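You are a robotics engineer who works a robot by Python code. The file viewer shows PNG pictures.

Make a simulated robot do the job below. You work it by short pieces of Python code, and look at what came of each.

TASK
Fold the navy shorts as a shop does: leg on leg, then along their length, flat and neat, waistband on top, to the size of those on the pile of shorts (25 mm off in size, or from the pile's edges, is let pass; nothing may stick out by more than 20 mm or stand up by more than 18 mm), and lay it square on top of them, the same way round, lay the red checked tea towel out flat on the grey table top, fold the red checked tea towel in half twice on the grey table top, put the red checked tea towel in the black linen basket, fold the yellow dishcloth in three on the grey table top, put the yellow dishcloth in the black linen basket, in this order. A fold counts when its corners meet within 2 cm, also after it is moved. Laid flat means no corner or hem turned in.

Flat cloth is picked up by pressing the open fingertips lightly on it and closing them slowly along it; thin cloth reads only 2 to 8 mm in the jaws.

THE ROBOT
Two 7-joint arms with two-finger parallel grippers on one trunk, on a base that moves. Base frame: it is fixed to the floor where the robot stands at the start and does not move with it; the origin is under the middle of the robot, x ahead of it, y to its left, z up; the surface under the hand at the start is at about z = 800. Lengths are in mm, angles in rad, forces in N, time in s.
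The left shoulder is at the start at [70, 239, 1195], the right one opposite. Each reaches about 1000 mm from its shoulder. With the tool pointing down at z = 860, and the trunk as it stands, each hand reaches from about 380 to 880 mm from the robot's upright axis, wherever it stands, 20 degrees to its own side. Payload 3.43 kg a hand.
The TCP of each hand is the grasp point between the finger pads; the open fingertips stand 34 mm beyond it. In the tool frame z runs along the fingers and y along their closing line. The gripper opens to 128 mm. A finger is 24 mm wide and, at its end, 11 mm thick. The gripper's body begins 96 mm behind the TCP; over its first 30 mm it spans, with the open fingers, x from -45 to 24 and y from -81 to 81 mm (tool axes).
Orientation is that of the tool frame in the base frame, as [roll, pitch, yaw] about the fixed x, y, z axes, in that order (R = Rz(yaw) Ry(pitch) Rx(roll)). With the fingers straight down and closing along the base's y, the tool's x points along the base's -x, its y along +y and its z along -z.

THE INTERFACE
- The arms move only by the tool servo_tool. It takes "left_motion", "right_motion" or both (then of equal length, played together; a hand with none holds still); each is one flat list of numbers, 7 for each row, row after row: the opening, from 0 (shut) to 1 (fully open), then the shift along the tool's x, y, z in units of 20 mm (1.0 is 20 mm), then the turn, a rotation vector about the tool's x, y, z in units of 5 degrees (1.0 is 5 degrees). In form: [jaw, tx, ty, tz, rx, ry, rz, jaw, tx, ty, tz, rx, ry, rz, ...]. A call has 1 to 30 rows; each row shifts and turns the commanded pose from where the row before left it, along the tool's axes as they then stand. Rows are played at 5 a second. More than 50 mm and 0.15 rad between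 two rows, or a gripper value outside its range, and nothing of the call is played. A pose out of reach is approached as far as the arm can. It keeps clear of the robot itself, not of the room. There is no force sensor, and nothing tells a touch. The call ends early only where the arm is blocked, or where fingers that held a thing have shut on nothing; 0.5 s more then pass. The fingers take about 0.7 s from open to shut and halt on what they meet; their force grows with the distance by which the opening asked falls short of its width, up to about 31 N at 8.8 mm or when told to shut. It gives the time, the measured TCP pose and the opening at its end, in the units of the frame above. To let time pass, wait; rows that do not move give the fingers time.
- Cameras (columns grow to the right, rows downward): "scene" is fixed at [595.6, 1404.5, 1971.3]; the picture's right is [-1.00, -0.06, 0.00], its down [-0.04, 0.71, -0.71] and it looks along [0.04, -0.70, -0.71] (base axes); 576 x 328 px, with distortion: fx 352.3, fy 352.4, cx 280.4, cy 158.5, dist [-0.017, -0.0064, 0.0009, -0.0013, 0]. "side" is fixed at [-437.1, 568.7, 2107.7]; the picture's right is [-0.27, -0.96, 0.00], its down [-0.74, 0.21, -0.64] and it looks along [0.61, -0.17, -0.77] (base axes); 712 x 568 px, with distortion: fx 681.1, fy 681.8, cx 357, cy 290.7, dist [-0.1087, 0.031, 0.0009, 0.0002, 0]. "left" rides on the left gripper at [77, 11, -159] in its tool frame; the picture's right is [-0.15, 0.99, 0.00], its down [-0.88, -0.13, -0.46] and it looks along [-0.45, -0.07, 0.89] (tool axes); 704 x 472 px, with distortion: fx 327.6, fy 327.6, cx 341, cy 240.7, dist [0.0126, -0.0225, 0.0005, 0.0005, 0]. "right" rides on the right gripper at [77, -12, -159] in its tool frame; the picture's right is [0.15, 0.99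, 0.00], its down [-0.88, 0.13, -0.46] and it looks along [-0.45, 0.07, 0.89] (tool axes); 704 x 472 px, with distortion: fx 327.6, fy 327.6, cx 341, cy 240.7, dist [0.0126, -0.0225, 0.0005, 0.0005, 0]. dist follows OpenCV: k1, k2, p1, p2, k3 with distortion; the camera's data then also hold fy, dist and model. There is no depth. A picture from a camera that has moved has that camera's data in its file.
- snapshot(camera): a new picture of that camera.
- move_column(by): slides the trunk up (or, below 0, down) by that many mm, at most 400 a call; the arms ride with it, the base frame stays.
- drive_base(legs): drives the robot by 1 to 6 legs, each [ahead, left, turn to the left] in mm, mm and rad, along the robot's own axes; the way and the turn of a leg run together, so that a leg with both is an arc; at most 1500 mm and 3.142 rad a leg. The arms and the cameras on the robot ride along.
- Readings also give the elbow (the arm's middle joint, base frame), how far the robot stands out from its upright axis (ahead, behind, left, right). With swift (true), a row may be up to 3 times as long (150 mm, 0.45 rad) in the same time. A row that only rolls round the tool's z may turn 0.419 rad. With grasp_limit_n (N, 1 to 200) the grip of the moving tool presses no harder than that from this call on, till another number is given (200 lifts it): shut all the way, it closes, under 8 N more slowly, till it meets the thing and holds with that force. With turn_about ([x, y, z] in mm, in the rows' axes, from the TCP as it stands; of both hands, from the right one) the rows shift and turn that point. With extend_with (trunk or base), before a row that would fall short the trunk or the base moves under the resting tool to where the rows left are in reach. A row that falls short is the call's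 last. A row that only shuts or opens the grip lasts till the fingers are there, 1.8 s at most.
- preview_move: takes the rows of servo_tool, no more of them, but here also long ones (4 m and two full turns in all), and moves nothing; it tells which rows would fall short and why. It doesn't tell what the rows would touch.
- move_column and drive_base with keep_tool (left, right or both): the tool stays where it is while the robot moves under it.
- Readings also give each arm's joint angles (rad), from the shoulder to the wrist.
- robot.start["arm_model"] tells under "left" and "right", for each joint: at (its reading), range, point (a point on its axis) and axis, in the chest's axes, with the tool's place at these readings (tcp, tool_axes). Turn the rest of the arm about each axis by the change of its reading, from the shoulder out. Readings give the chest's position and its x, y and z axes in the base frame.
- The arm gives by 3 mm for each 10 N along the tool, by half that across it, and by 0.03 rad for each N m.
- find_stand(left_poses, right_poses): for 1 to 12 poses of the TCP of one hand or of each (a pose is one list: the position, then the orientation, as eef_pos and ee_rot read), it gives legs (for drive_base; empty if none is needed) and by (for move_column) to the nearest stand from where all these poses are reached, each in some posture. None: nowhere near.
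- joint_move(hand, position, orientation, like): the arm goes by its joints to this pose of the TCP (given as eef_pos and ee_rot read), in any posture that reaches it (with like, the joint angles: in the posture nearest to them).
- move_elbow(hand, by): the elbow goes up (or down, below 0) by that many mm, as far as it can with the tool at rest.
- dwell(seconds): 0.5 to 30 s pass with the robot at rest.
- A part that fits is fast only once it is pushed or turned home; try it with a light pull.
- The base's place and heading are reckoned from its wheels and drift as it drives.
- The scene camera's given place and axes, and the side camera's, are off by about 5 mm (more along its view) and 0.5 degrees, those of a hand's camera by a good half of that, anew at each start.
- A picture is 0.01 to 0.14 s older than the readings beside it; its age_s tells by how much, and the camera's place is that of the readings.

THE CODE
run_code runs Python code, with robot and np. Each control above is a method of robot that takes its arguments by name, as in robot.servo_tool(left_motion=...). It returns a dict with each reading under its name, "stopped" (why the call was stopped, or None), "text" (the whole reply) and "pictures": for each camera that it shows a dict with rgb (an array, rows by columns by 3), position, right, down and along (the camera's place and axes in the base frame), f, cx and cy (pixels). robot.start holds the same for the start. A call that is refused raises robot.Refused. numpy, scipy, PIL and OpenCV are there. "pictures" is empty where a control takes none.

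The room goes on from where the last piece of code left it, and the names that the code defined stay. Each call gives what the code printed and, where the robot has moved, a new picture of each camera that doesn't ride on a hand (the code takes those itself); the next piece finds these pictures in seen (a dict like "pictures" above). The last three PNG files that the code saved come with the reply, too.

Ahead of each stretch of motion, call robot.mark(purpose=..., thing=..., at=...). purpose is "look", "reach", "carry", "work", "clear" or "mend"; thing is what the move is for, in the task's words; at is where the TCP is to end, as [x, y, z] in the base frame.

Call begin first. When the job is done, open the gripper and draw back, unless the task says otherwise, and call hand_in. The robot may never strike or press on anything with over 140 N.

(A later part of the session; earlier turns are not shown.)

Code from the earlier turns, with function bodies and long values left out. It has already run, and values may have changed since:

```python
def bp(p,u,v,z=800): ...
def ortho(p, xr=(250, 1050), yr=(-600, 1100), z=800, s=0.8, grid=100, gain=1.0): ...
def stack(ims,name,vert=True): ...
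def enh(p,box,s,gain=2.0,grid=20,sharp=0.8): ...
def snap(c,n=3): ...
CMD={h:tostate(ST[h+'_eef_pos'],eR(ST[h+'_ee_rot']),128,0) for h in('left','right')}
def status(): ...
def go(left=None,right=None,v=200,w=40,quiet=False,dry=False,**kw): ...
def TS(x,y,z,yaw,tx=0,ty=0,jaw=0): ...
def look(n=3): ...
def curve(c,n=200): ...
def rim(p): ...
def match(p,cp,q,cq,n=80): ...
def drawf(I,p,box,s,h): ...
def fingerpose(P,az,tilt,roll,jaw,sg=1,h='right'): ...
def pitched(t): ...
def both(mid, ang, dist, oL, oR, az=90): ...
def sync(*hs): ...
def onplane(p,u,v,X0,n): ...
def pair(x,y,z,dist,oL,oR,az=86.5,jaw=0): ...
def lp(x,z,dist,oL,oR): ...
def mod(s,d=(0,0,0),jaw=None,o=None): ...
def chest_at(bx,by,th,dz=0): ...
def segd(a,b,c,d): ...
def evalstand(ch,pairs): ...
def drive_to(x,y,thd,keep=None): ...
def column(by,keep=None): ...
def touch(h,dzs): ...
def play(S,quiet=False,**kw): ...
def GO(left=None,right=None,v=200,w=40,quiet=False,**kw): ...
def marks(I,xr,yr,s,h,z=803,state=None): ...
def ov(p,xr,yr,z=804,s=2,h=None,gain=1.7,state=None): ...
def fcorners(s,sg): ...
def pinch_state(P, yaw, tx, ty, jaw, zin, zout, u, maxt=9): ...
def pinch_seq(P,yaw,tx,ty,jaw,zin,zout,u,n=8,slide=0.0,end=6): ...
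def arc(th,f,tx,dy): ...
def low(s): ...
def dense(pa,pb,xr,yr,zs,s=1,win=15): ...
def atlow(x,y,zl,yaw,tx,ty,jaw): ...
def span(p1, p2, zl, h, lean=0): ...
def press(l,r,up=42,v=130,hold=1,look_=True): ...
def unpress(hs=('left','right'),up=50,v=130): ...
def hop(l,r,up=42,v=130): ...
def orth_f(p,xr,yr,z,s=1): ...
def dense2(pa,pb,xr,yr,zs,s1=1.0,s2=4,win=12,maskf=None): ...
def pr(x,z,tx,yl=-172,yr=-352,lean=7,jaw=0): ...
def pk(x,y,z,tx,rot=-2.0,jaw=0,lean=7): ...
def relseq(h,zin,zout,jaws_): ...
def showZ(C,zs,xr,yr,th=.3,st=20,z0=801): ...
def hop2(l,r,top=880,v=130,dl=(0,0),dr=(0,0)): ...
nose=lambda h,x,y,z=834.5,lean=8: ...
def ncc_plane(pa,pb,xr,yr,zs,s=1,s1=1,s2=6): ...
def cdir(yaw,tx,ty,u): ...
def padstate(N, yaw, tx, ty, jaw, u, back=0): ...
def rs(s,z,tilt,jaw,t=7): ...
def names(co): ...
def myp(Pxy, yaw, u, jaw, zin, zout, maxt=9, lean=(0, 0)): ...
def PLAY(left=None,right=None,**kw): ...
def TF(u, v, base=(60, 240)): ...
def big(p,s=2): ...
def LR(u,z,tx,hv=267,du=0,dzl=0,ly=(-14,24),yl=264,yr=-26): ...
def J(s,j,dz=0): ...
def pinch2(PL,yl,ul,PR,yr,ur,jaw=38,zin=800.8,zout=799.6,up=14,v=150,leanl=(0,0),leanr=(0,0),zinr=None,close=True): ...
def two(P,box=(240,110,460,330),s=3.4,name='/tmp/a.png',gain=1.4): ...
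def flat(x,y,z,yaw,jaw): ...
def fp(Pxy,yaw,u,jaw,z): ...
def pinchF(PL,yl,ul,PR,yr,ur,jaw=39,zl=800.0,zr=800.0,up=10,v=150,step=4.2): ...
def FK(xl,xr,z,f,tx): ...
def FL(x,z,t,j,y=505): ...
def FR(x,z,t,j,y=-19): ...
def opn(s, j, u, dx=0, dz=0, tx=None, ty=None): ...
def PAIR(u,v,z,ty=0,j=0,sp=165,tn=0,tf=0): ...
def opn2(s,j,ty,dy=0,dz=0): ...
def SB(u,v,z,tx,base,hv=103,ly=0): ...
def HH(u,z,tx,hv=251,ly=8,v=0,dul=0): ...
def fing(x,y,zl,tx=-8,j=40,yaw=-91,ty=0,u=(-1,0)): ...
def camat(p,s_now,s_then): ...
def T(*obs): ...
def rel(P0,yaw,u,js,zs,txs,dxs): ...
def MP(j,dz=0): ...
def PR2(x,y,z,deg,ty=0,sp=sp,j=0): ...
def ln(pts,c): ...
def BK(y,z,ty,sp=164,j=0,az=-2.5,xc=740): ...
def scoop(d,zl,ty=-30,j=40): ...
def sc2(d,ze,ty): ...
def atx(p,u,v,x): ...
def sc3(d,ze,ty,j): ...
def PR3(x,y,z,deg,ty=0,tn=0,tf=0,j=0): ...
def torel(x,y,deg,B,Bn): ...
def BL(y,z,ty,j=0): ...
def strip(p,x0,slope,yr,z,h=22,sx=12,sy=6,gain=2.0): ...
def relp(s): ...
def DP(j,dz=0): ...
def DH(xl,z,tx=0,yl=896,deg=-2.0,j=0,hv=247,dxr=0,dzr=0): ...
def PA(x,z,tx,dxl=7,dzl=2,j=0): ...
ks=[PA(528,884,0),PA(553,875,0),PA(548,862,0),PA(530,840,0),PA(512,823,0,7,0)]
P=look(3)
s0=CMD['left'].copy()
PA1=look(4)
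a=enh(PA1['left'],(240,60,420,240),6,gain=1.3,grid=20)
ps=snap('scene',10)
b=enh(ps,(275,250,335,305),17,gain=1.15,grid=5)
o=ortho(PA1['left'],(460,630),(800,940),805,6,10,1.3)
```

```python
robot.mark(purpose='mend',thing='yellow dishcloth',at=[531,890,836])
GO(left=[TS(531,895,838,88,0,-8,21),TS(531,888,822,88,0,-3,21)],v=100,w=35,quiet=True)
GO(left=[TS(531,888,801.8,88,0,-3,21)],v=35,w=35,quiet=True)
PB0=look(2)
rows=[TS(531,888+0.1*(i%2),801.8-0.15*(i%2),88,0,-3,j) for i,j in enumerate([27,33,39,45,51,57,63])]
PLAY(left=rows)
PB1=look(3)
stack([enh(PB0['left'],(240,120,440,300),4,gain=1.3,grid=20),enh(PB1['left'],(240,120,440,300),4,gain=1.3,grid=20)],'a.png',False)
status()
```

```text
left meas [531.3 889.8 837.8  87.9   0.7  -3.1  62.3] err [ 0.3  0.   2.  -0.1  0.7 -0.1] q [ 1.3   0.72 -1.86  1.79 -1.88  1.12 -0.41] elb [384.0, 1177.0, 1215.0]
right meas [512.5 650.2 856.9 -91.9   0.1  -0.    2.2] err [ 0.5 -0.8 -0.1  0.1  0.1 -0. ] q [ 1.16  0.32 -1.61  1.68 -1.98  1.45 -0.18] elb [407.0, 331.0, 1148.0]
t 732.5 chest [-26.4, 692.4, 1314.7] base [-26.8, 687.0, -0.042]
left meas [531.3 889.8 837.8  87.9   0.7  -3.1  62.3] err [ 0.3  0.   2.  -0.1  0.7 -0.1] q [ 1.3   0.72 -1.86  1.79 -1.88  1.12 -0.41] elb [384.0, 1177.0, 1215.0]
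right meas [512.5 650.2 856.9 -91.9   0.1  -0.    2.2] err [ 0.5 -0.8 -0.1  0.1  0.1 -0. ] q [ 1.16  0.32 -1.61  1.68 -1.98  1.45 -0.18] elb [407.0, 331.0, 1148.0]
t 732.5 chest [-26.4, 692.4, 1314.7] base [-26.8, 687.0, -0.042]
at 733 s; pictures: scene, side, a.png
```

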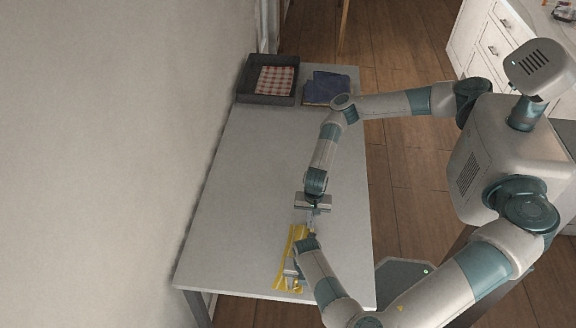

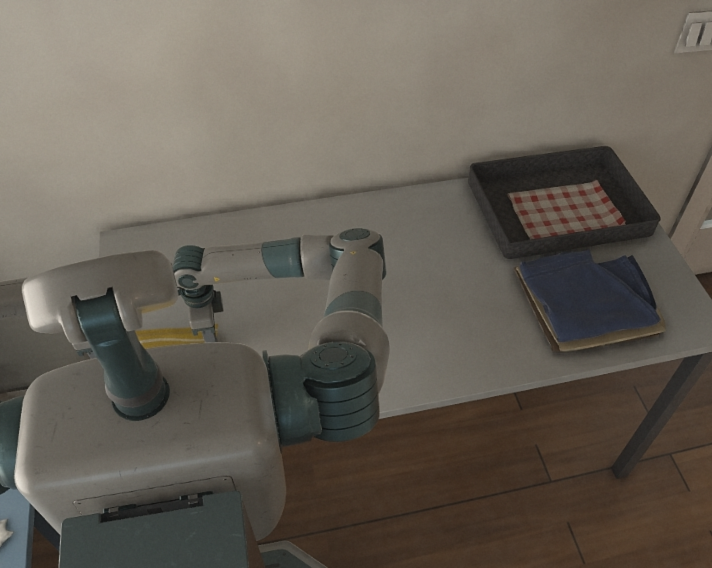

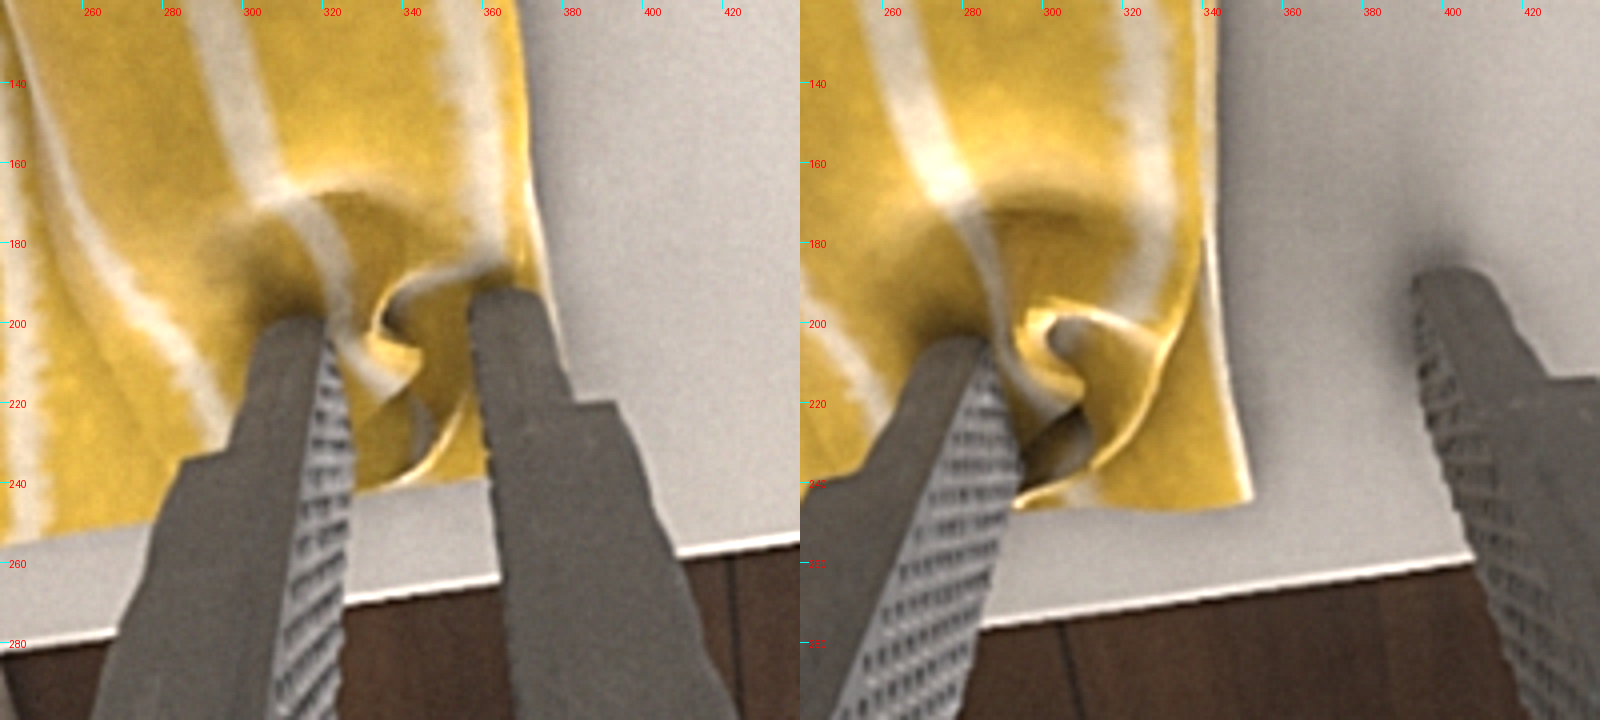

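```python
robot.mark(purpose='mend',thing='yellow dishcloth',at=[575,915,872])
GO(left=[TS(531,888,828,88,0,-3,63),TS(570,915,840,88,0,-10,44)],v=90,w=35,quiet=True)
PC1=look(4)
enh(PC1['left'],(250,90,430,270),6,gain=1.3,grid=20).save('a.png')
ortho(PC1['left'],(490,660),(800,940),805,6,10,1.3).save('b.png')
print(PC1['left']['position']); status()
```

```text
[ 555.52  871.3  1037.79]
left meas [570.4 921.6 872.7  87.9   0.1 -10.1  44.3] err [ 0.4  0.7 -0.8 -0.1  0.1 -0.1] q [ 1.34  0.81 -1.8   1.7  -1.69  1.06 -0.66] elb [367.0, 1205.0, 1235.0]
right meas [512.7 650.4 856.8 -92.    0.1  -0.    2.2] err [ 0.7 -0.6 -0.2  0.   0.1 -0. ] q [ 1.16  0.32 -1.61  1.68 -1.98  1.45 -0.18] elb [407.0, 331.0, 1148.0]
t 734.3 chest [-25.4, 692.9, 1314.8] base [-26.8, 687.0, -0.042]
at 734 s; pictures: scene, side, a.png, b.png
```

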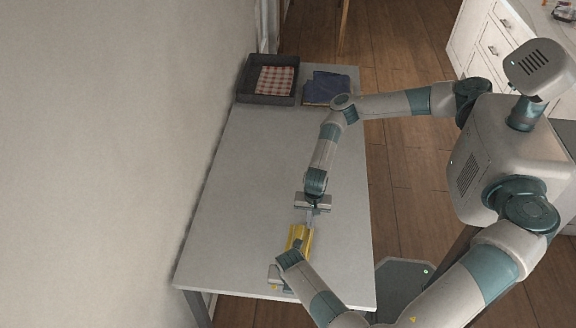

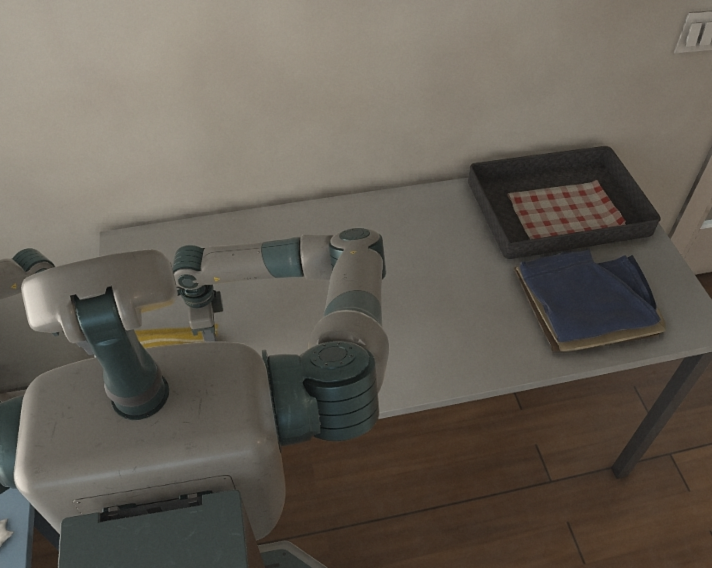

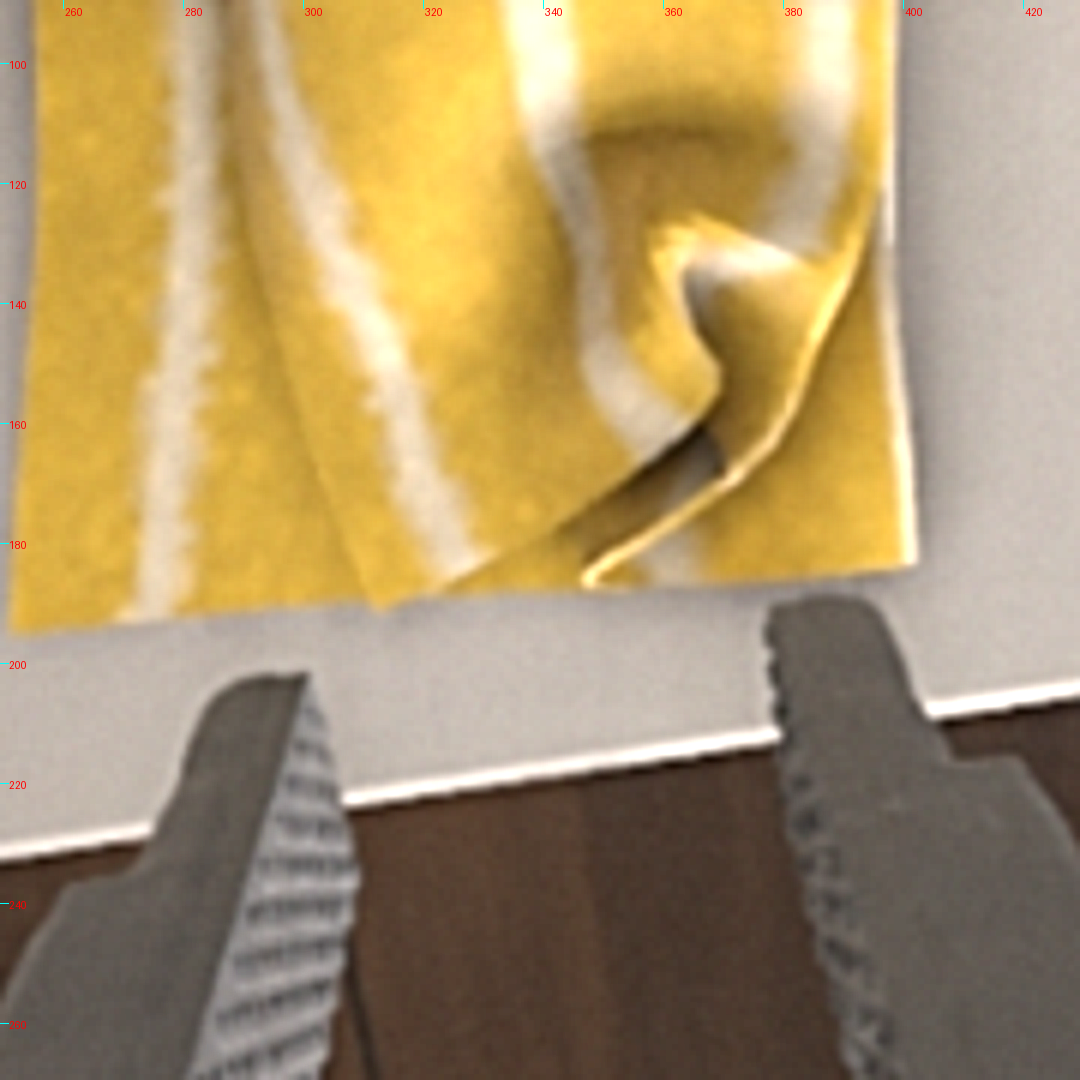

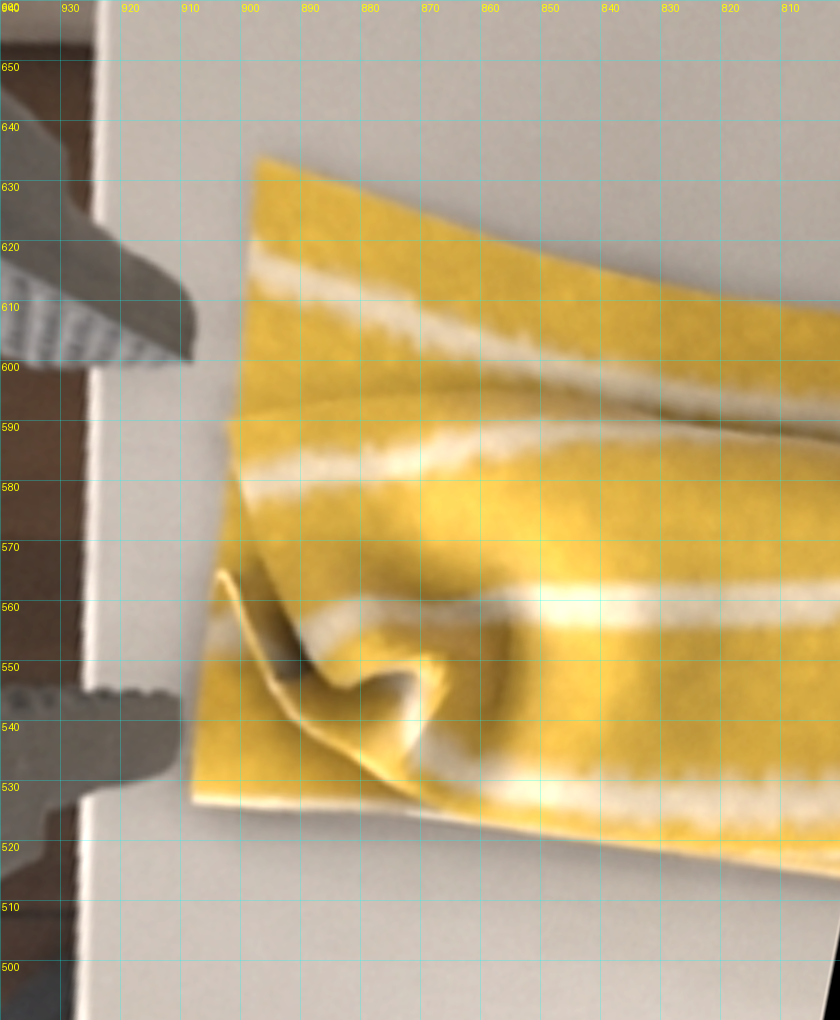

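```python
ks=[TS(578,890,838,135,0,-5,36),TS(580,871,820,180,0,0,32)]
go(left=ks,v=110,w=60,dry=True)
print(robot.preview_move.__doc__)
import inspect
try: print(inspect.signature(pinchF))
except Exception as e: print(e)
```

```text
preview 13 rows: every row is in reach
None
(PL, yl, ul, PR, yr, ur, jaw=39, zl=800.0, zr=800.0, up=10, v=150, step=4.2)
at 734 s; pictures: scene, side
```

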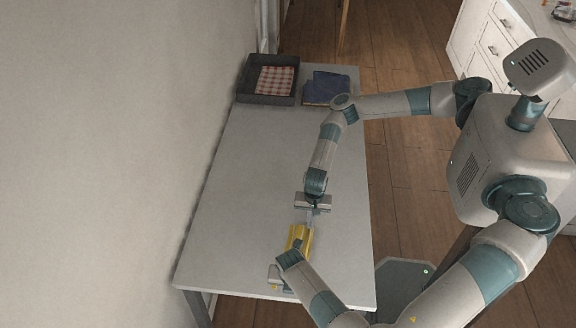

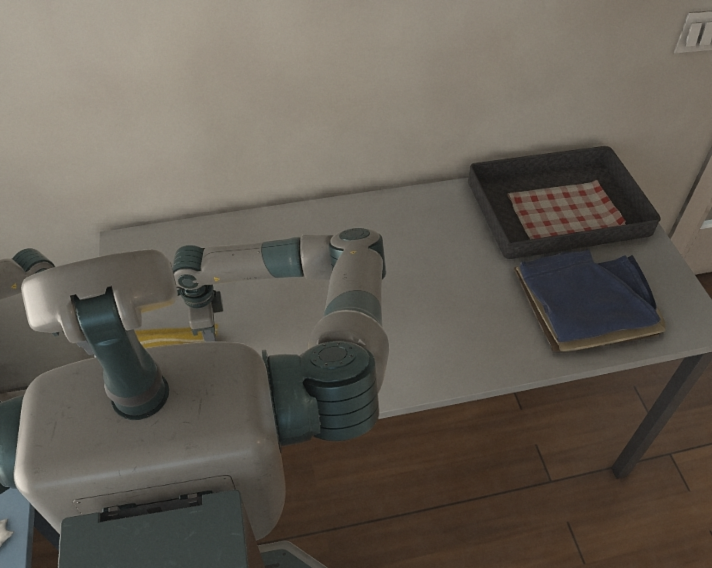

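```python
go(left=ks+[TS(500,885,900,180,0,0,0),TS(380,890,830,180,10,0,0)],v=200,w=60,dry=True)
robot.mark(purpose='mend',thing='yellow dishcloth',at=[581,870,835])
GO(left=[ks[0],TS(581,870,820,180,0,0,32)],v=110,w=60,quiet=True)
PD0=look(2)
enh(PD0['left'],(250,110,430,290),5,gain=1.3,grid=20).save('a.png')
ortho(PD0['left'],(490,660),(800,940),804,5,10,1.3).save('b.png')
status()
```

```text
preview 29 rows: every row is in reach
left meas [580.9 869.6 853.1 179.9  -0.1   0.1  31.3] err [-0.1 -0.4 -0.9 -0.1 -0.1  0.1] q [ 1.3   0.62 -1.76  1.62 -1.83  1.24  1.11] elb [408.0, 1137.0, 1210.0]
right meas [512.6 650.3 856.7 -92.    0.1  -0.    2.2] err [ 0.6 -0.7 -0.3  0.   0.1 -0. ] q [ 1.16  0.32 -1.61  1.68 -1.98  1.45 -0.18] elb [407.0, 331.0, 1149.0]
t 737.3 chest [-25.2, 692.6, 1315.5] base [-26.8, 687.0, -0.042]
at 737 s; pictures: scene, side, a.png, b.png
```

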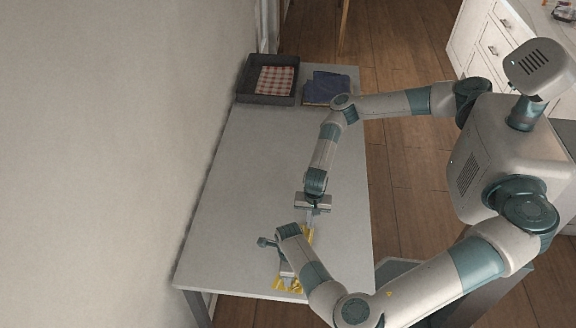

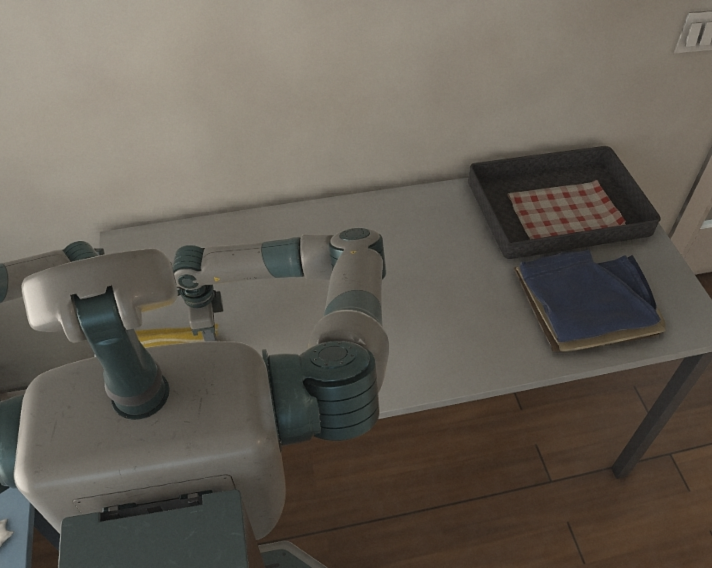

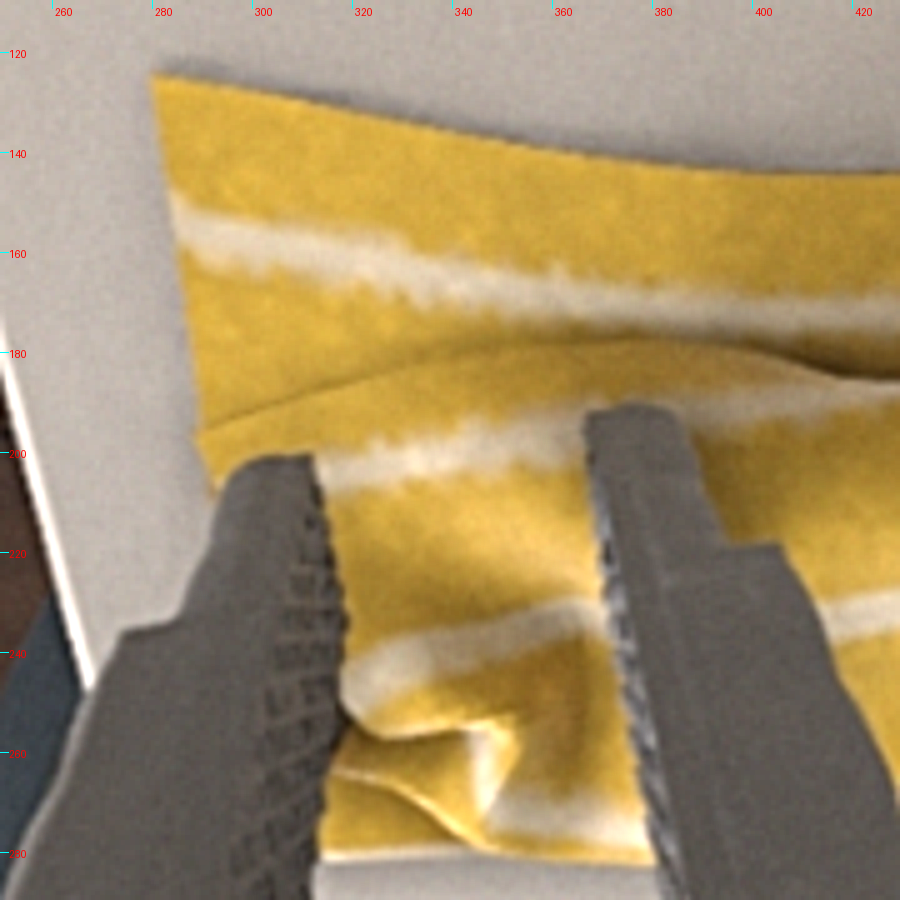

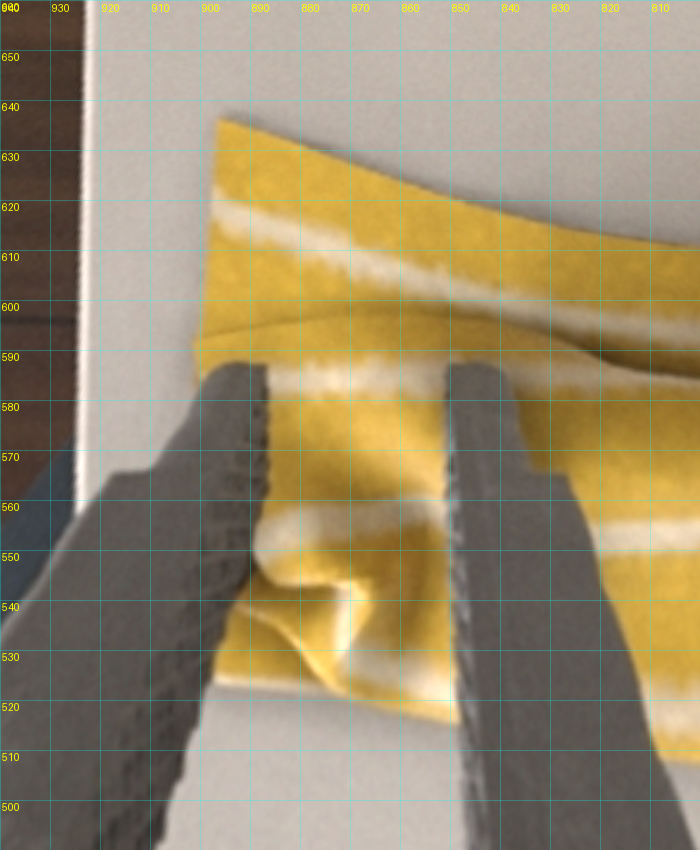

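```python
GO(left=[TS(583,870,801.4,180,0,0,32)],v=35,w=35,quiet=True)
rows=[TS(583+0.15*(i%2),870,801.4-0.1*(i%2),180,0,0,j) for i,j in enumerate([27.5,23,18.5,14,9.5,5,0,0])]
PLAY(left=rows)
GO(left=[TS(576,872,835,180,0,0,0)],v=50,w=35,quiet=True)
PD1=look(3)
enh(PD1['left'],(250,110,430,290),5,gain=1.3,grid=20).save('a.png')
ps=snap('scene',8)
b=enh(ps,(265,250,325,305),15,gain=1.15,grid=5); b.save('b.png')
status()
```

```text
left meas [583.4 869.8 837.4 180.    0.4  -0.1   2.5] err [ 0.2 -0.2  2.1 -0.   0.4 -0.1] q [ 1.27  0.61 -1.76  1.6  -1.85  1.21  1.1 ] elb [407.0, 1134.0, 1200.0]
right meas [512.4 650.3 856.9 -91.9   0.1  -0.    2.2] err [ 0.4 -0.7 -0.1  0.1  0.1 -0. ] q [ 1.16  0.32 -1.61  1.68 -1.98  1.45 -0.18] elb [407.0, 331.0, 1149.0]
t 741.2 chest [-26.1, 692.6, 1315.5] base [-26.8, 687.0, -0.042]
left meas [575.5 872.1 868.4 180.    0.3  -0.3   2.5] err [-0.5  0.1 -0.6 -0.   0.3 -0.3] q [ 1.31  0.64 -1.74  1.68 -1.83  1.26  1.13] elb [404.0, 1147.0, 1216.0]
right meas [512.6 650.3 856.9 -92.    0.1  -0.    2.2] err [ 0.6 -0.7 -0.1  0.   0.1 -0. ] q [ 1.16  0.32 -1.61  1.68 -1.98  1.45 -0.18] elb [407.0, 331.0, 1149.0]
t 742.7 chest [-25.4, 692.6, 1315.5] base [-26.8, 687.0, -0.042]
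at 743 s; pictures: scene, side, a.png, b.png
```

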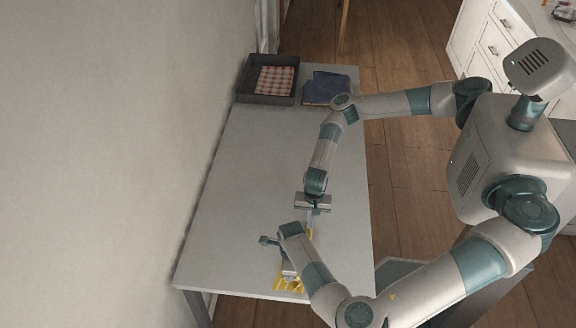

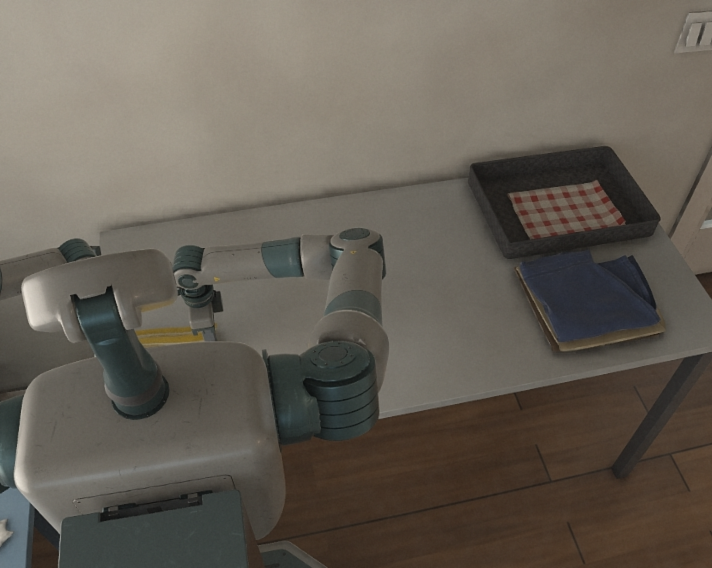

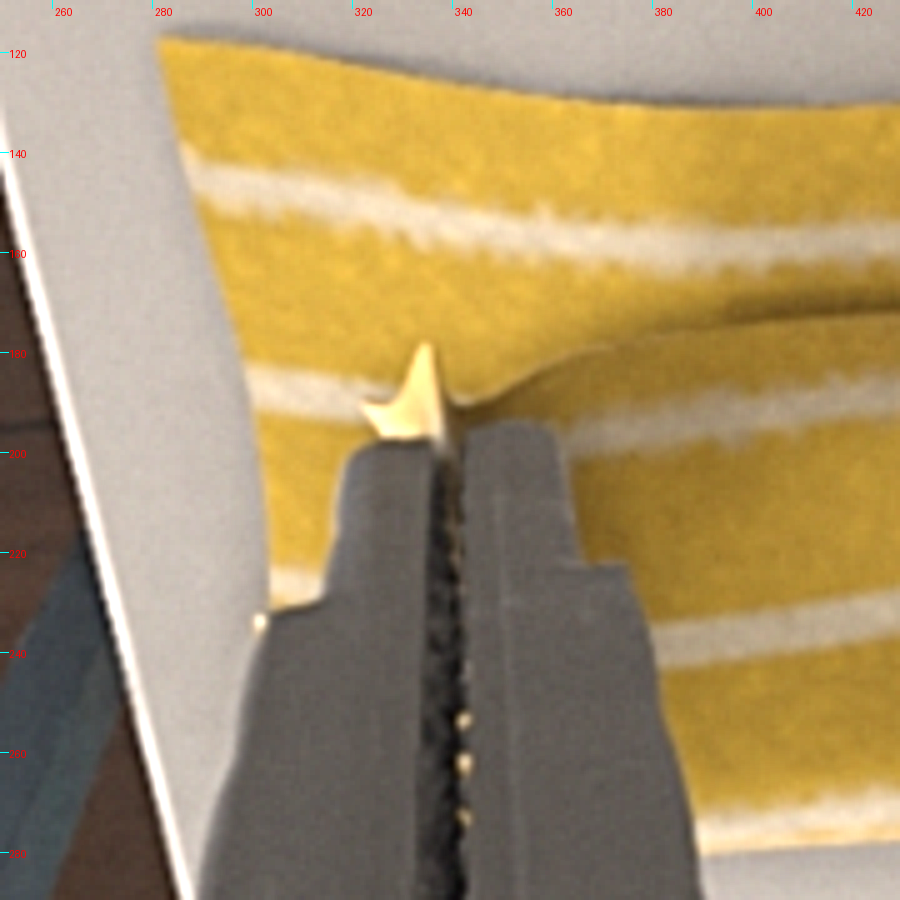

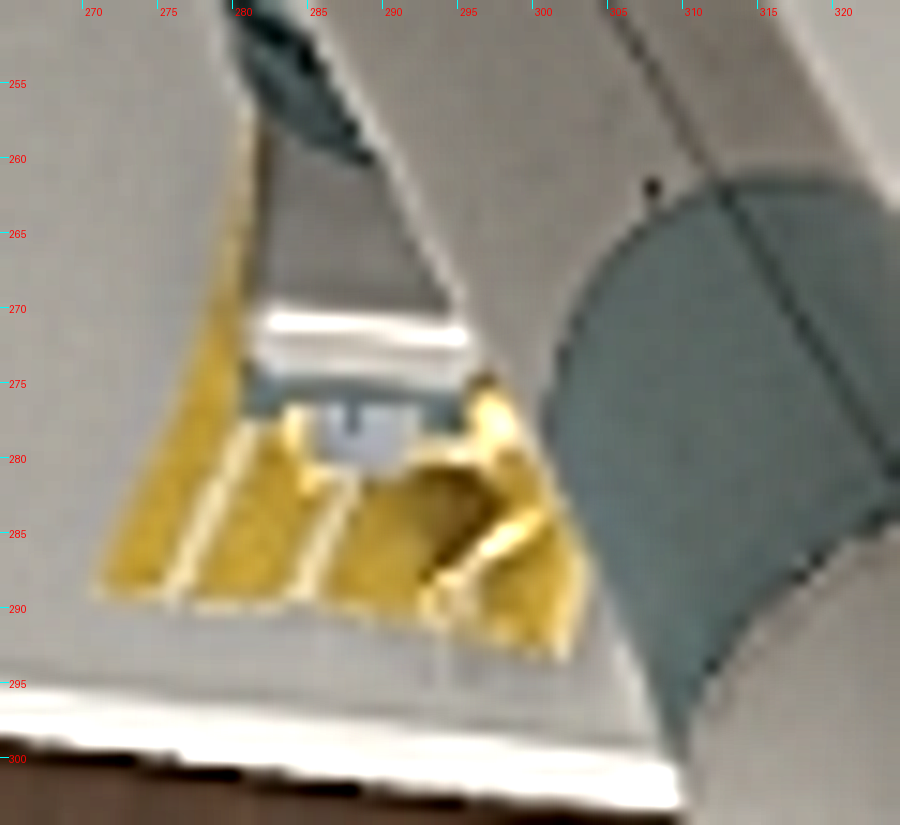

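```python
robot.mark(purpose='mend',thing='yellow dishcloth',at=[450,860,930])
L=[TS(545,866,865,180,0,0,0),TS(500,862,890,180,0,0,0),TS(452,860,893,180,0,0,0)]
R=[TS(490,651,830,-92,2,0,0),TS(458,651,824,-92,4,0,0),TS(426,651,810,-92,4,0,0)]
GO(left=L,right=R,v=70,w=30,quiet=True)
PD2=look(3)
two(PD2,box=(180,20,560,330),s=2.0,name='a.png')
ps=snap('scene',8)
b=enh(ps,(260,215,350,305),10,gain=1.15,grid=10); b.save('b.png')
status()
```

```text
left meas [451.4 860.4 925.9 180.1  -0.    0.1   2.5] err [-0.6  0.4 -1.1  0.1 -0.   0.1] q [ 1.36  0.74 -1.77  2.14 -1.89  1.37  1.48] elb [385.0, 1183.0, 1240.0]
right meas [424.2 650.3 843.9 -91.9   3.8  -0.2   2.2] err [ 0.6 -0.7 -0.   0.1 -0.2 -0.2] q [ 1.09  0.36 -1.68  1.96 -2.16  1.5   0.08] elb [389.0, 315.0, 1122.0]
t 745.7 chest [-26.0, 692.6, 1315.6] base [-26.8, 687.0, -0.042]
at 746 s; pictures: scene, side, a.png, b.png
```

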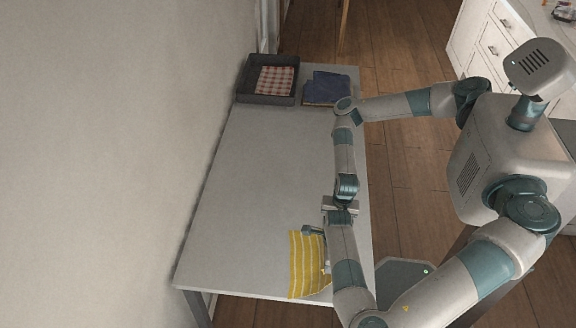

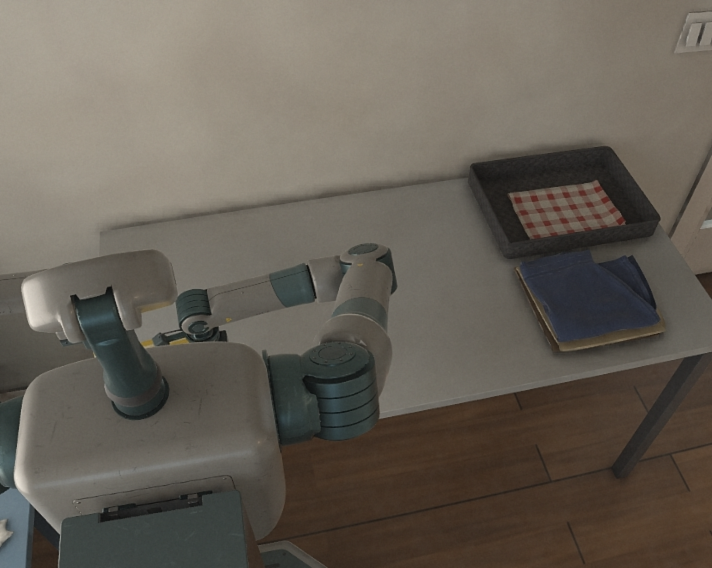

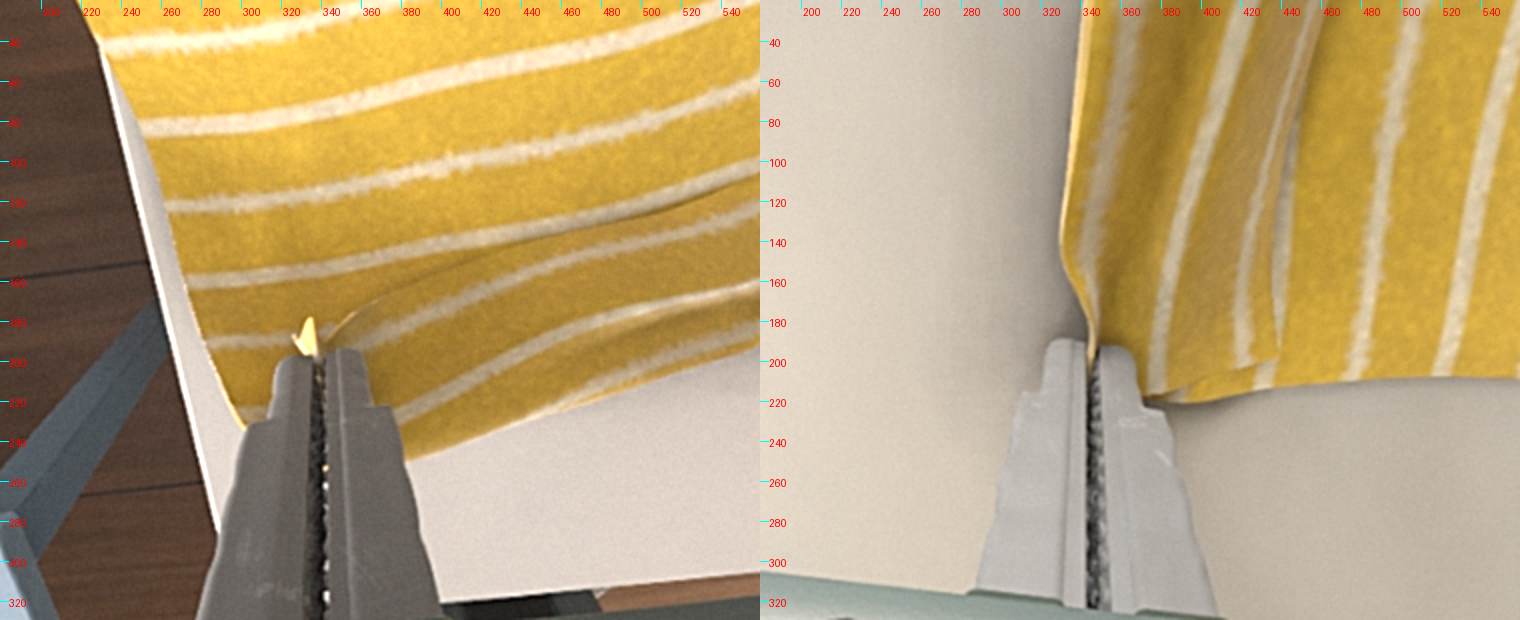

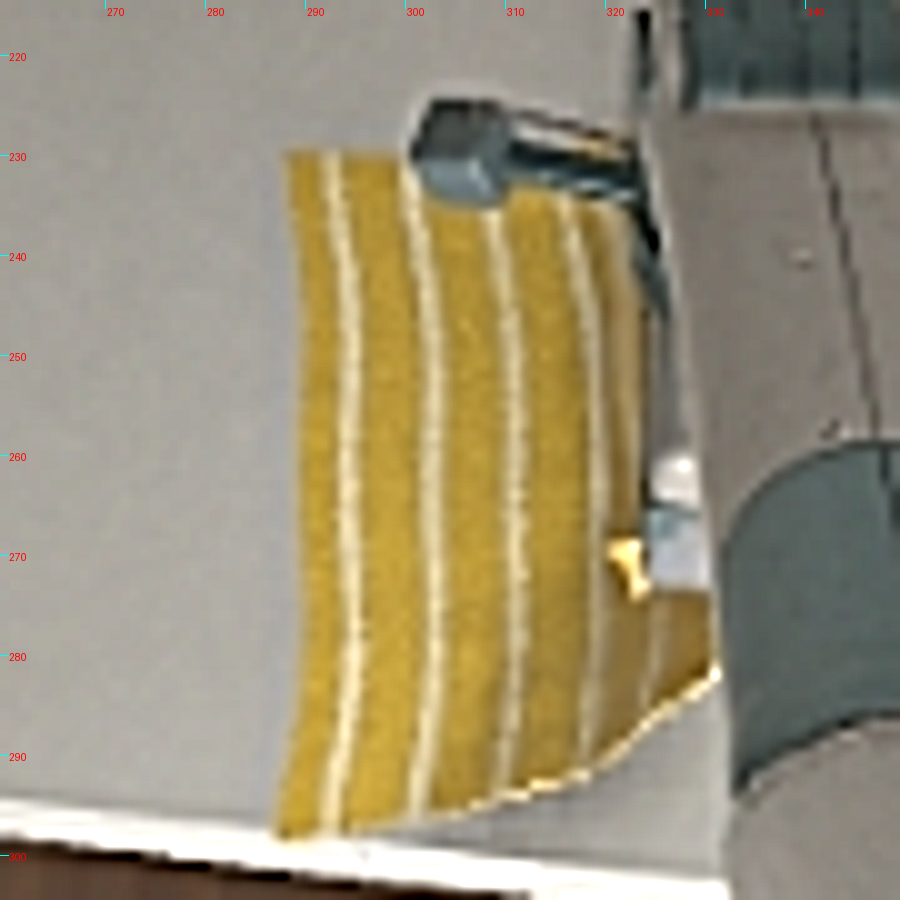

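```python
robot.mark(purpose='mend',thing='yellow dishcloth',at=[728,862,849])
L=[TS(462,859,945,180,0,0,0),TS(466,857,1052,180,0,0,0)]
R=[TS(435,650,882,-92,2,0,0),TS(440,648,992,-92,0,0,0)]
L2=[TS(510,857,1026,180,0,0,0),TS(665,859,905,180,0,0,0),TS(728,861,818,180,0,0,0)]
R2=[TS(480,648,968,-92,-5,0,0),TS(620,648,870,-92,-15,0,0),TS(668,648,816,-92,-15,0,0)]
go(left=L+L2,right=R+R2,v=250,dry=True)
GO(left=L,right=R,v=130,w=30,quiet=True)
PE=look(3)
two(PE,box=(180,60,560,330),s=2.0,name='a.png')
ps=snap('scene',8)
b=enh(ps,(280,205,370,305),9,gain=1.15,grid=10); b.save('b.png')
status()
```

```text
preview 16 rows: right hand would fall short: row 16 (row 16: the arm is stretched; short by 5.0 mm and 0.0 rad; the last pose is in reach with the trunk moved by -50.0 mm; with extend_with the robot looks for a place from which the rows are in reach)
left meas [ 465.2  856.8 1085.3  180.     0.     0.1    2.5] err [-0.8 -0.2 -0.7  0.   0.   0.1] q [ 1.62  0.76 -1.61  2.18 -1.55  1.55  1.46] elb [391.0, 1187.0, 1331.0]
right meas [ 440.7  647.1 1025.8  -91.9   -0.1    0.     2.2] err [ 0.7 -0.9 -0.2  0.1 -0.1  0. ] q [ 1.34  0.37 -1.45  2.07 -1.75  1.7   0.1 ] elb [426.0, 310.0, 1226.0]
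t 748.0 chest [-25.9, 692.7, 1315.3] base [-26.9, 687.0, -0.042]
at 749 s; pictures: scene, side, a.png, b.png
```

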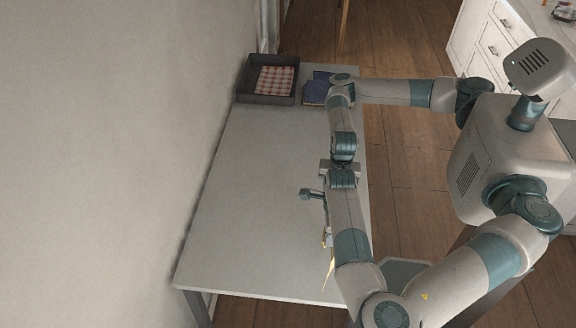

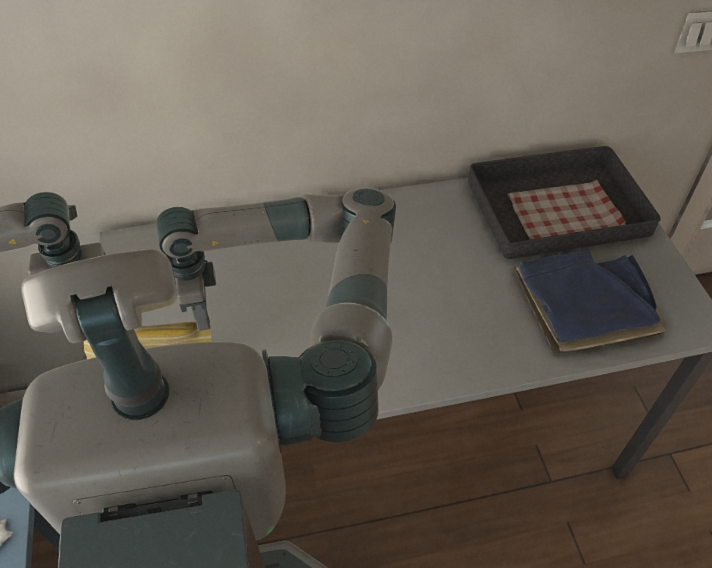

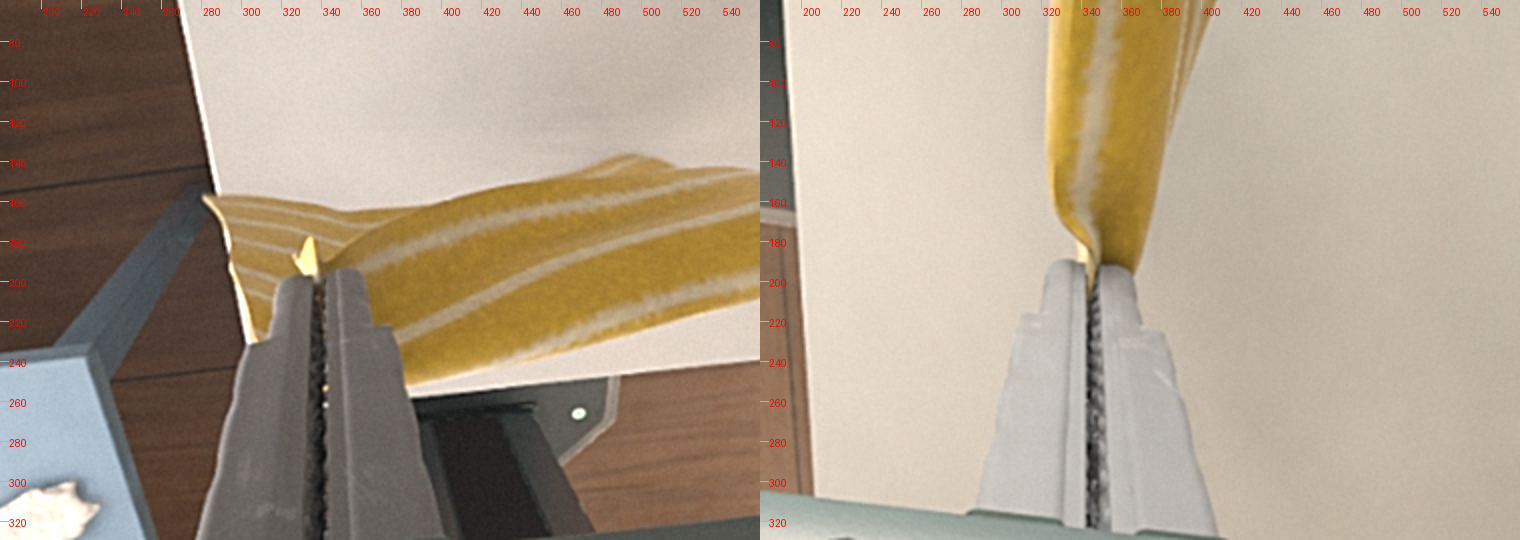

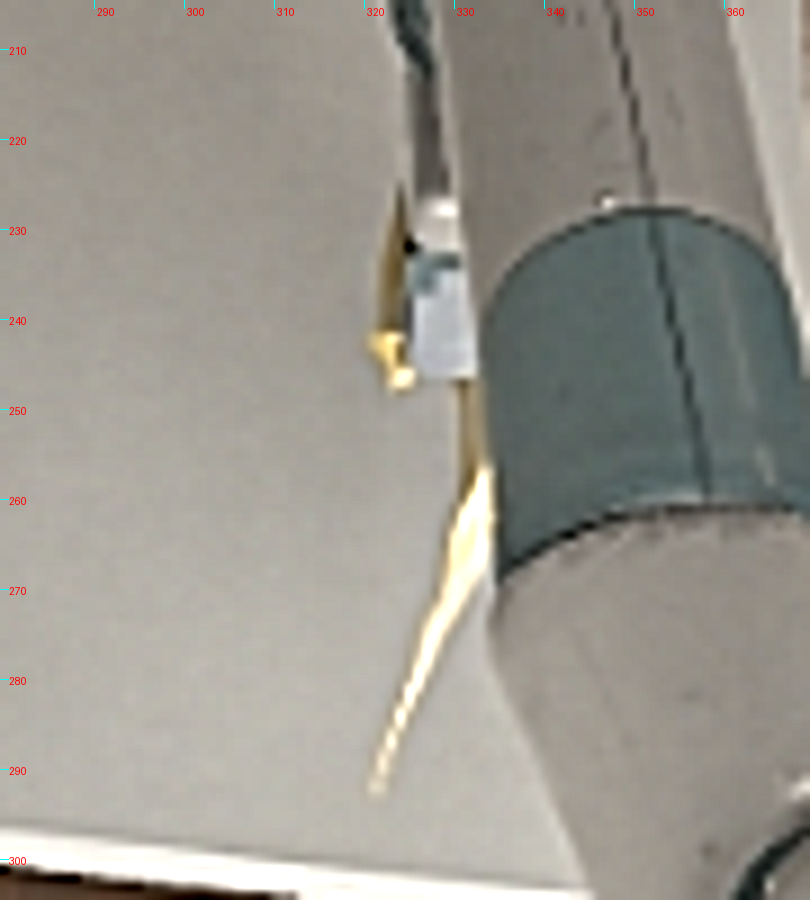

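```python
L2=[TS(505,848,1020,180,0,0,0),TS(655,846,895,180,0,0,0),TS(716,848,818,180,0,0,0)]
R2=[TS(478,638,968,-92,-3,0,0),TS(612,636,866,-92,-4,0,0),TS(655,636,815,-92,-4,0,0)]
GO(left=L2,right=R2,v=130,w=30,quiet=True)
PE=look(3)
two(PE,box=(180,60,560,400),s=2.0,name='a.png')
ps=snap('scene',8)
b=enh(ps,(230,205,340,305),9,gain=1.15,grid=10); b.save('b.png')
status()
```

```text
left meas [715.9 847.9 851.5 180.    0.2   0.    2.5] err [-0.1 -0.1 -0.5  0.   0.2  0. ] q [ 1.3   0.36 -1.68  1.01 -1.69  1.25  0.72] elb [448.0, 1034.0, 1198.0]
right meas [657.4 634.9 848.4 -91.8  -4.   -0.2   2.2] err [ 0.  -1.1 -0.5  0.2  0.  -0.2] q [ 1.21  0.14 -1.53  1.01 -1.83  1.42 -0.69] elb [429.9, 408.0, 1163.0]
t 752.9 chest [-24.5, 692.3, 1313.7] base [-26.8, 687.0, -0.042]
at 753 s; pictures: scene, side, a.png, b.png
```

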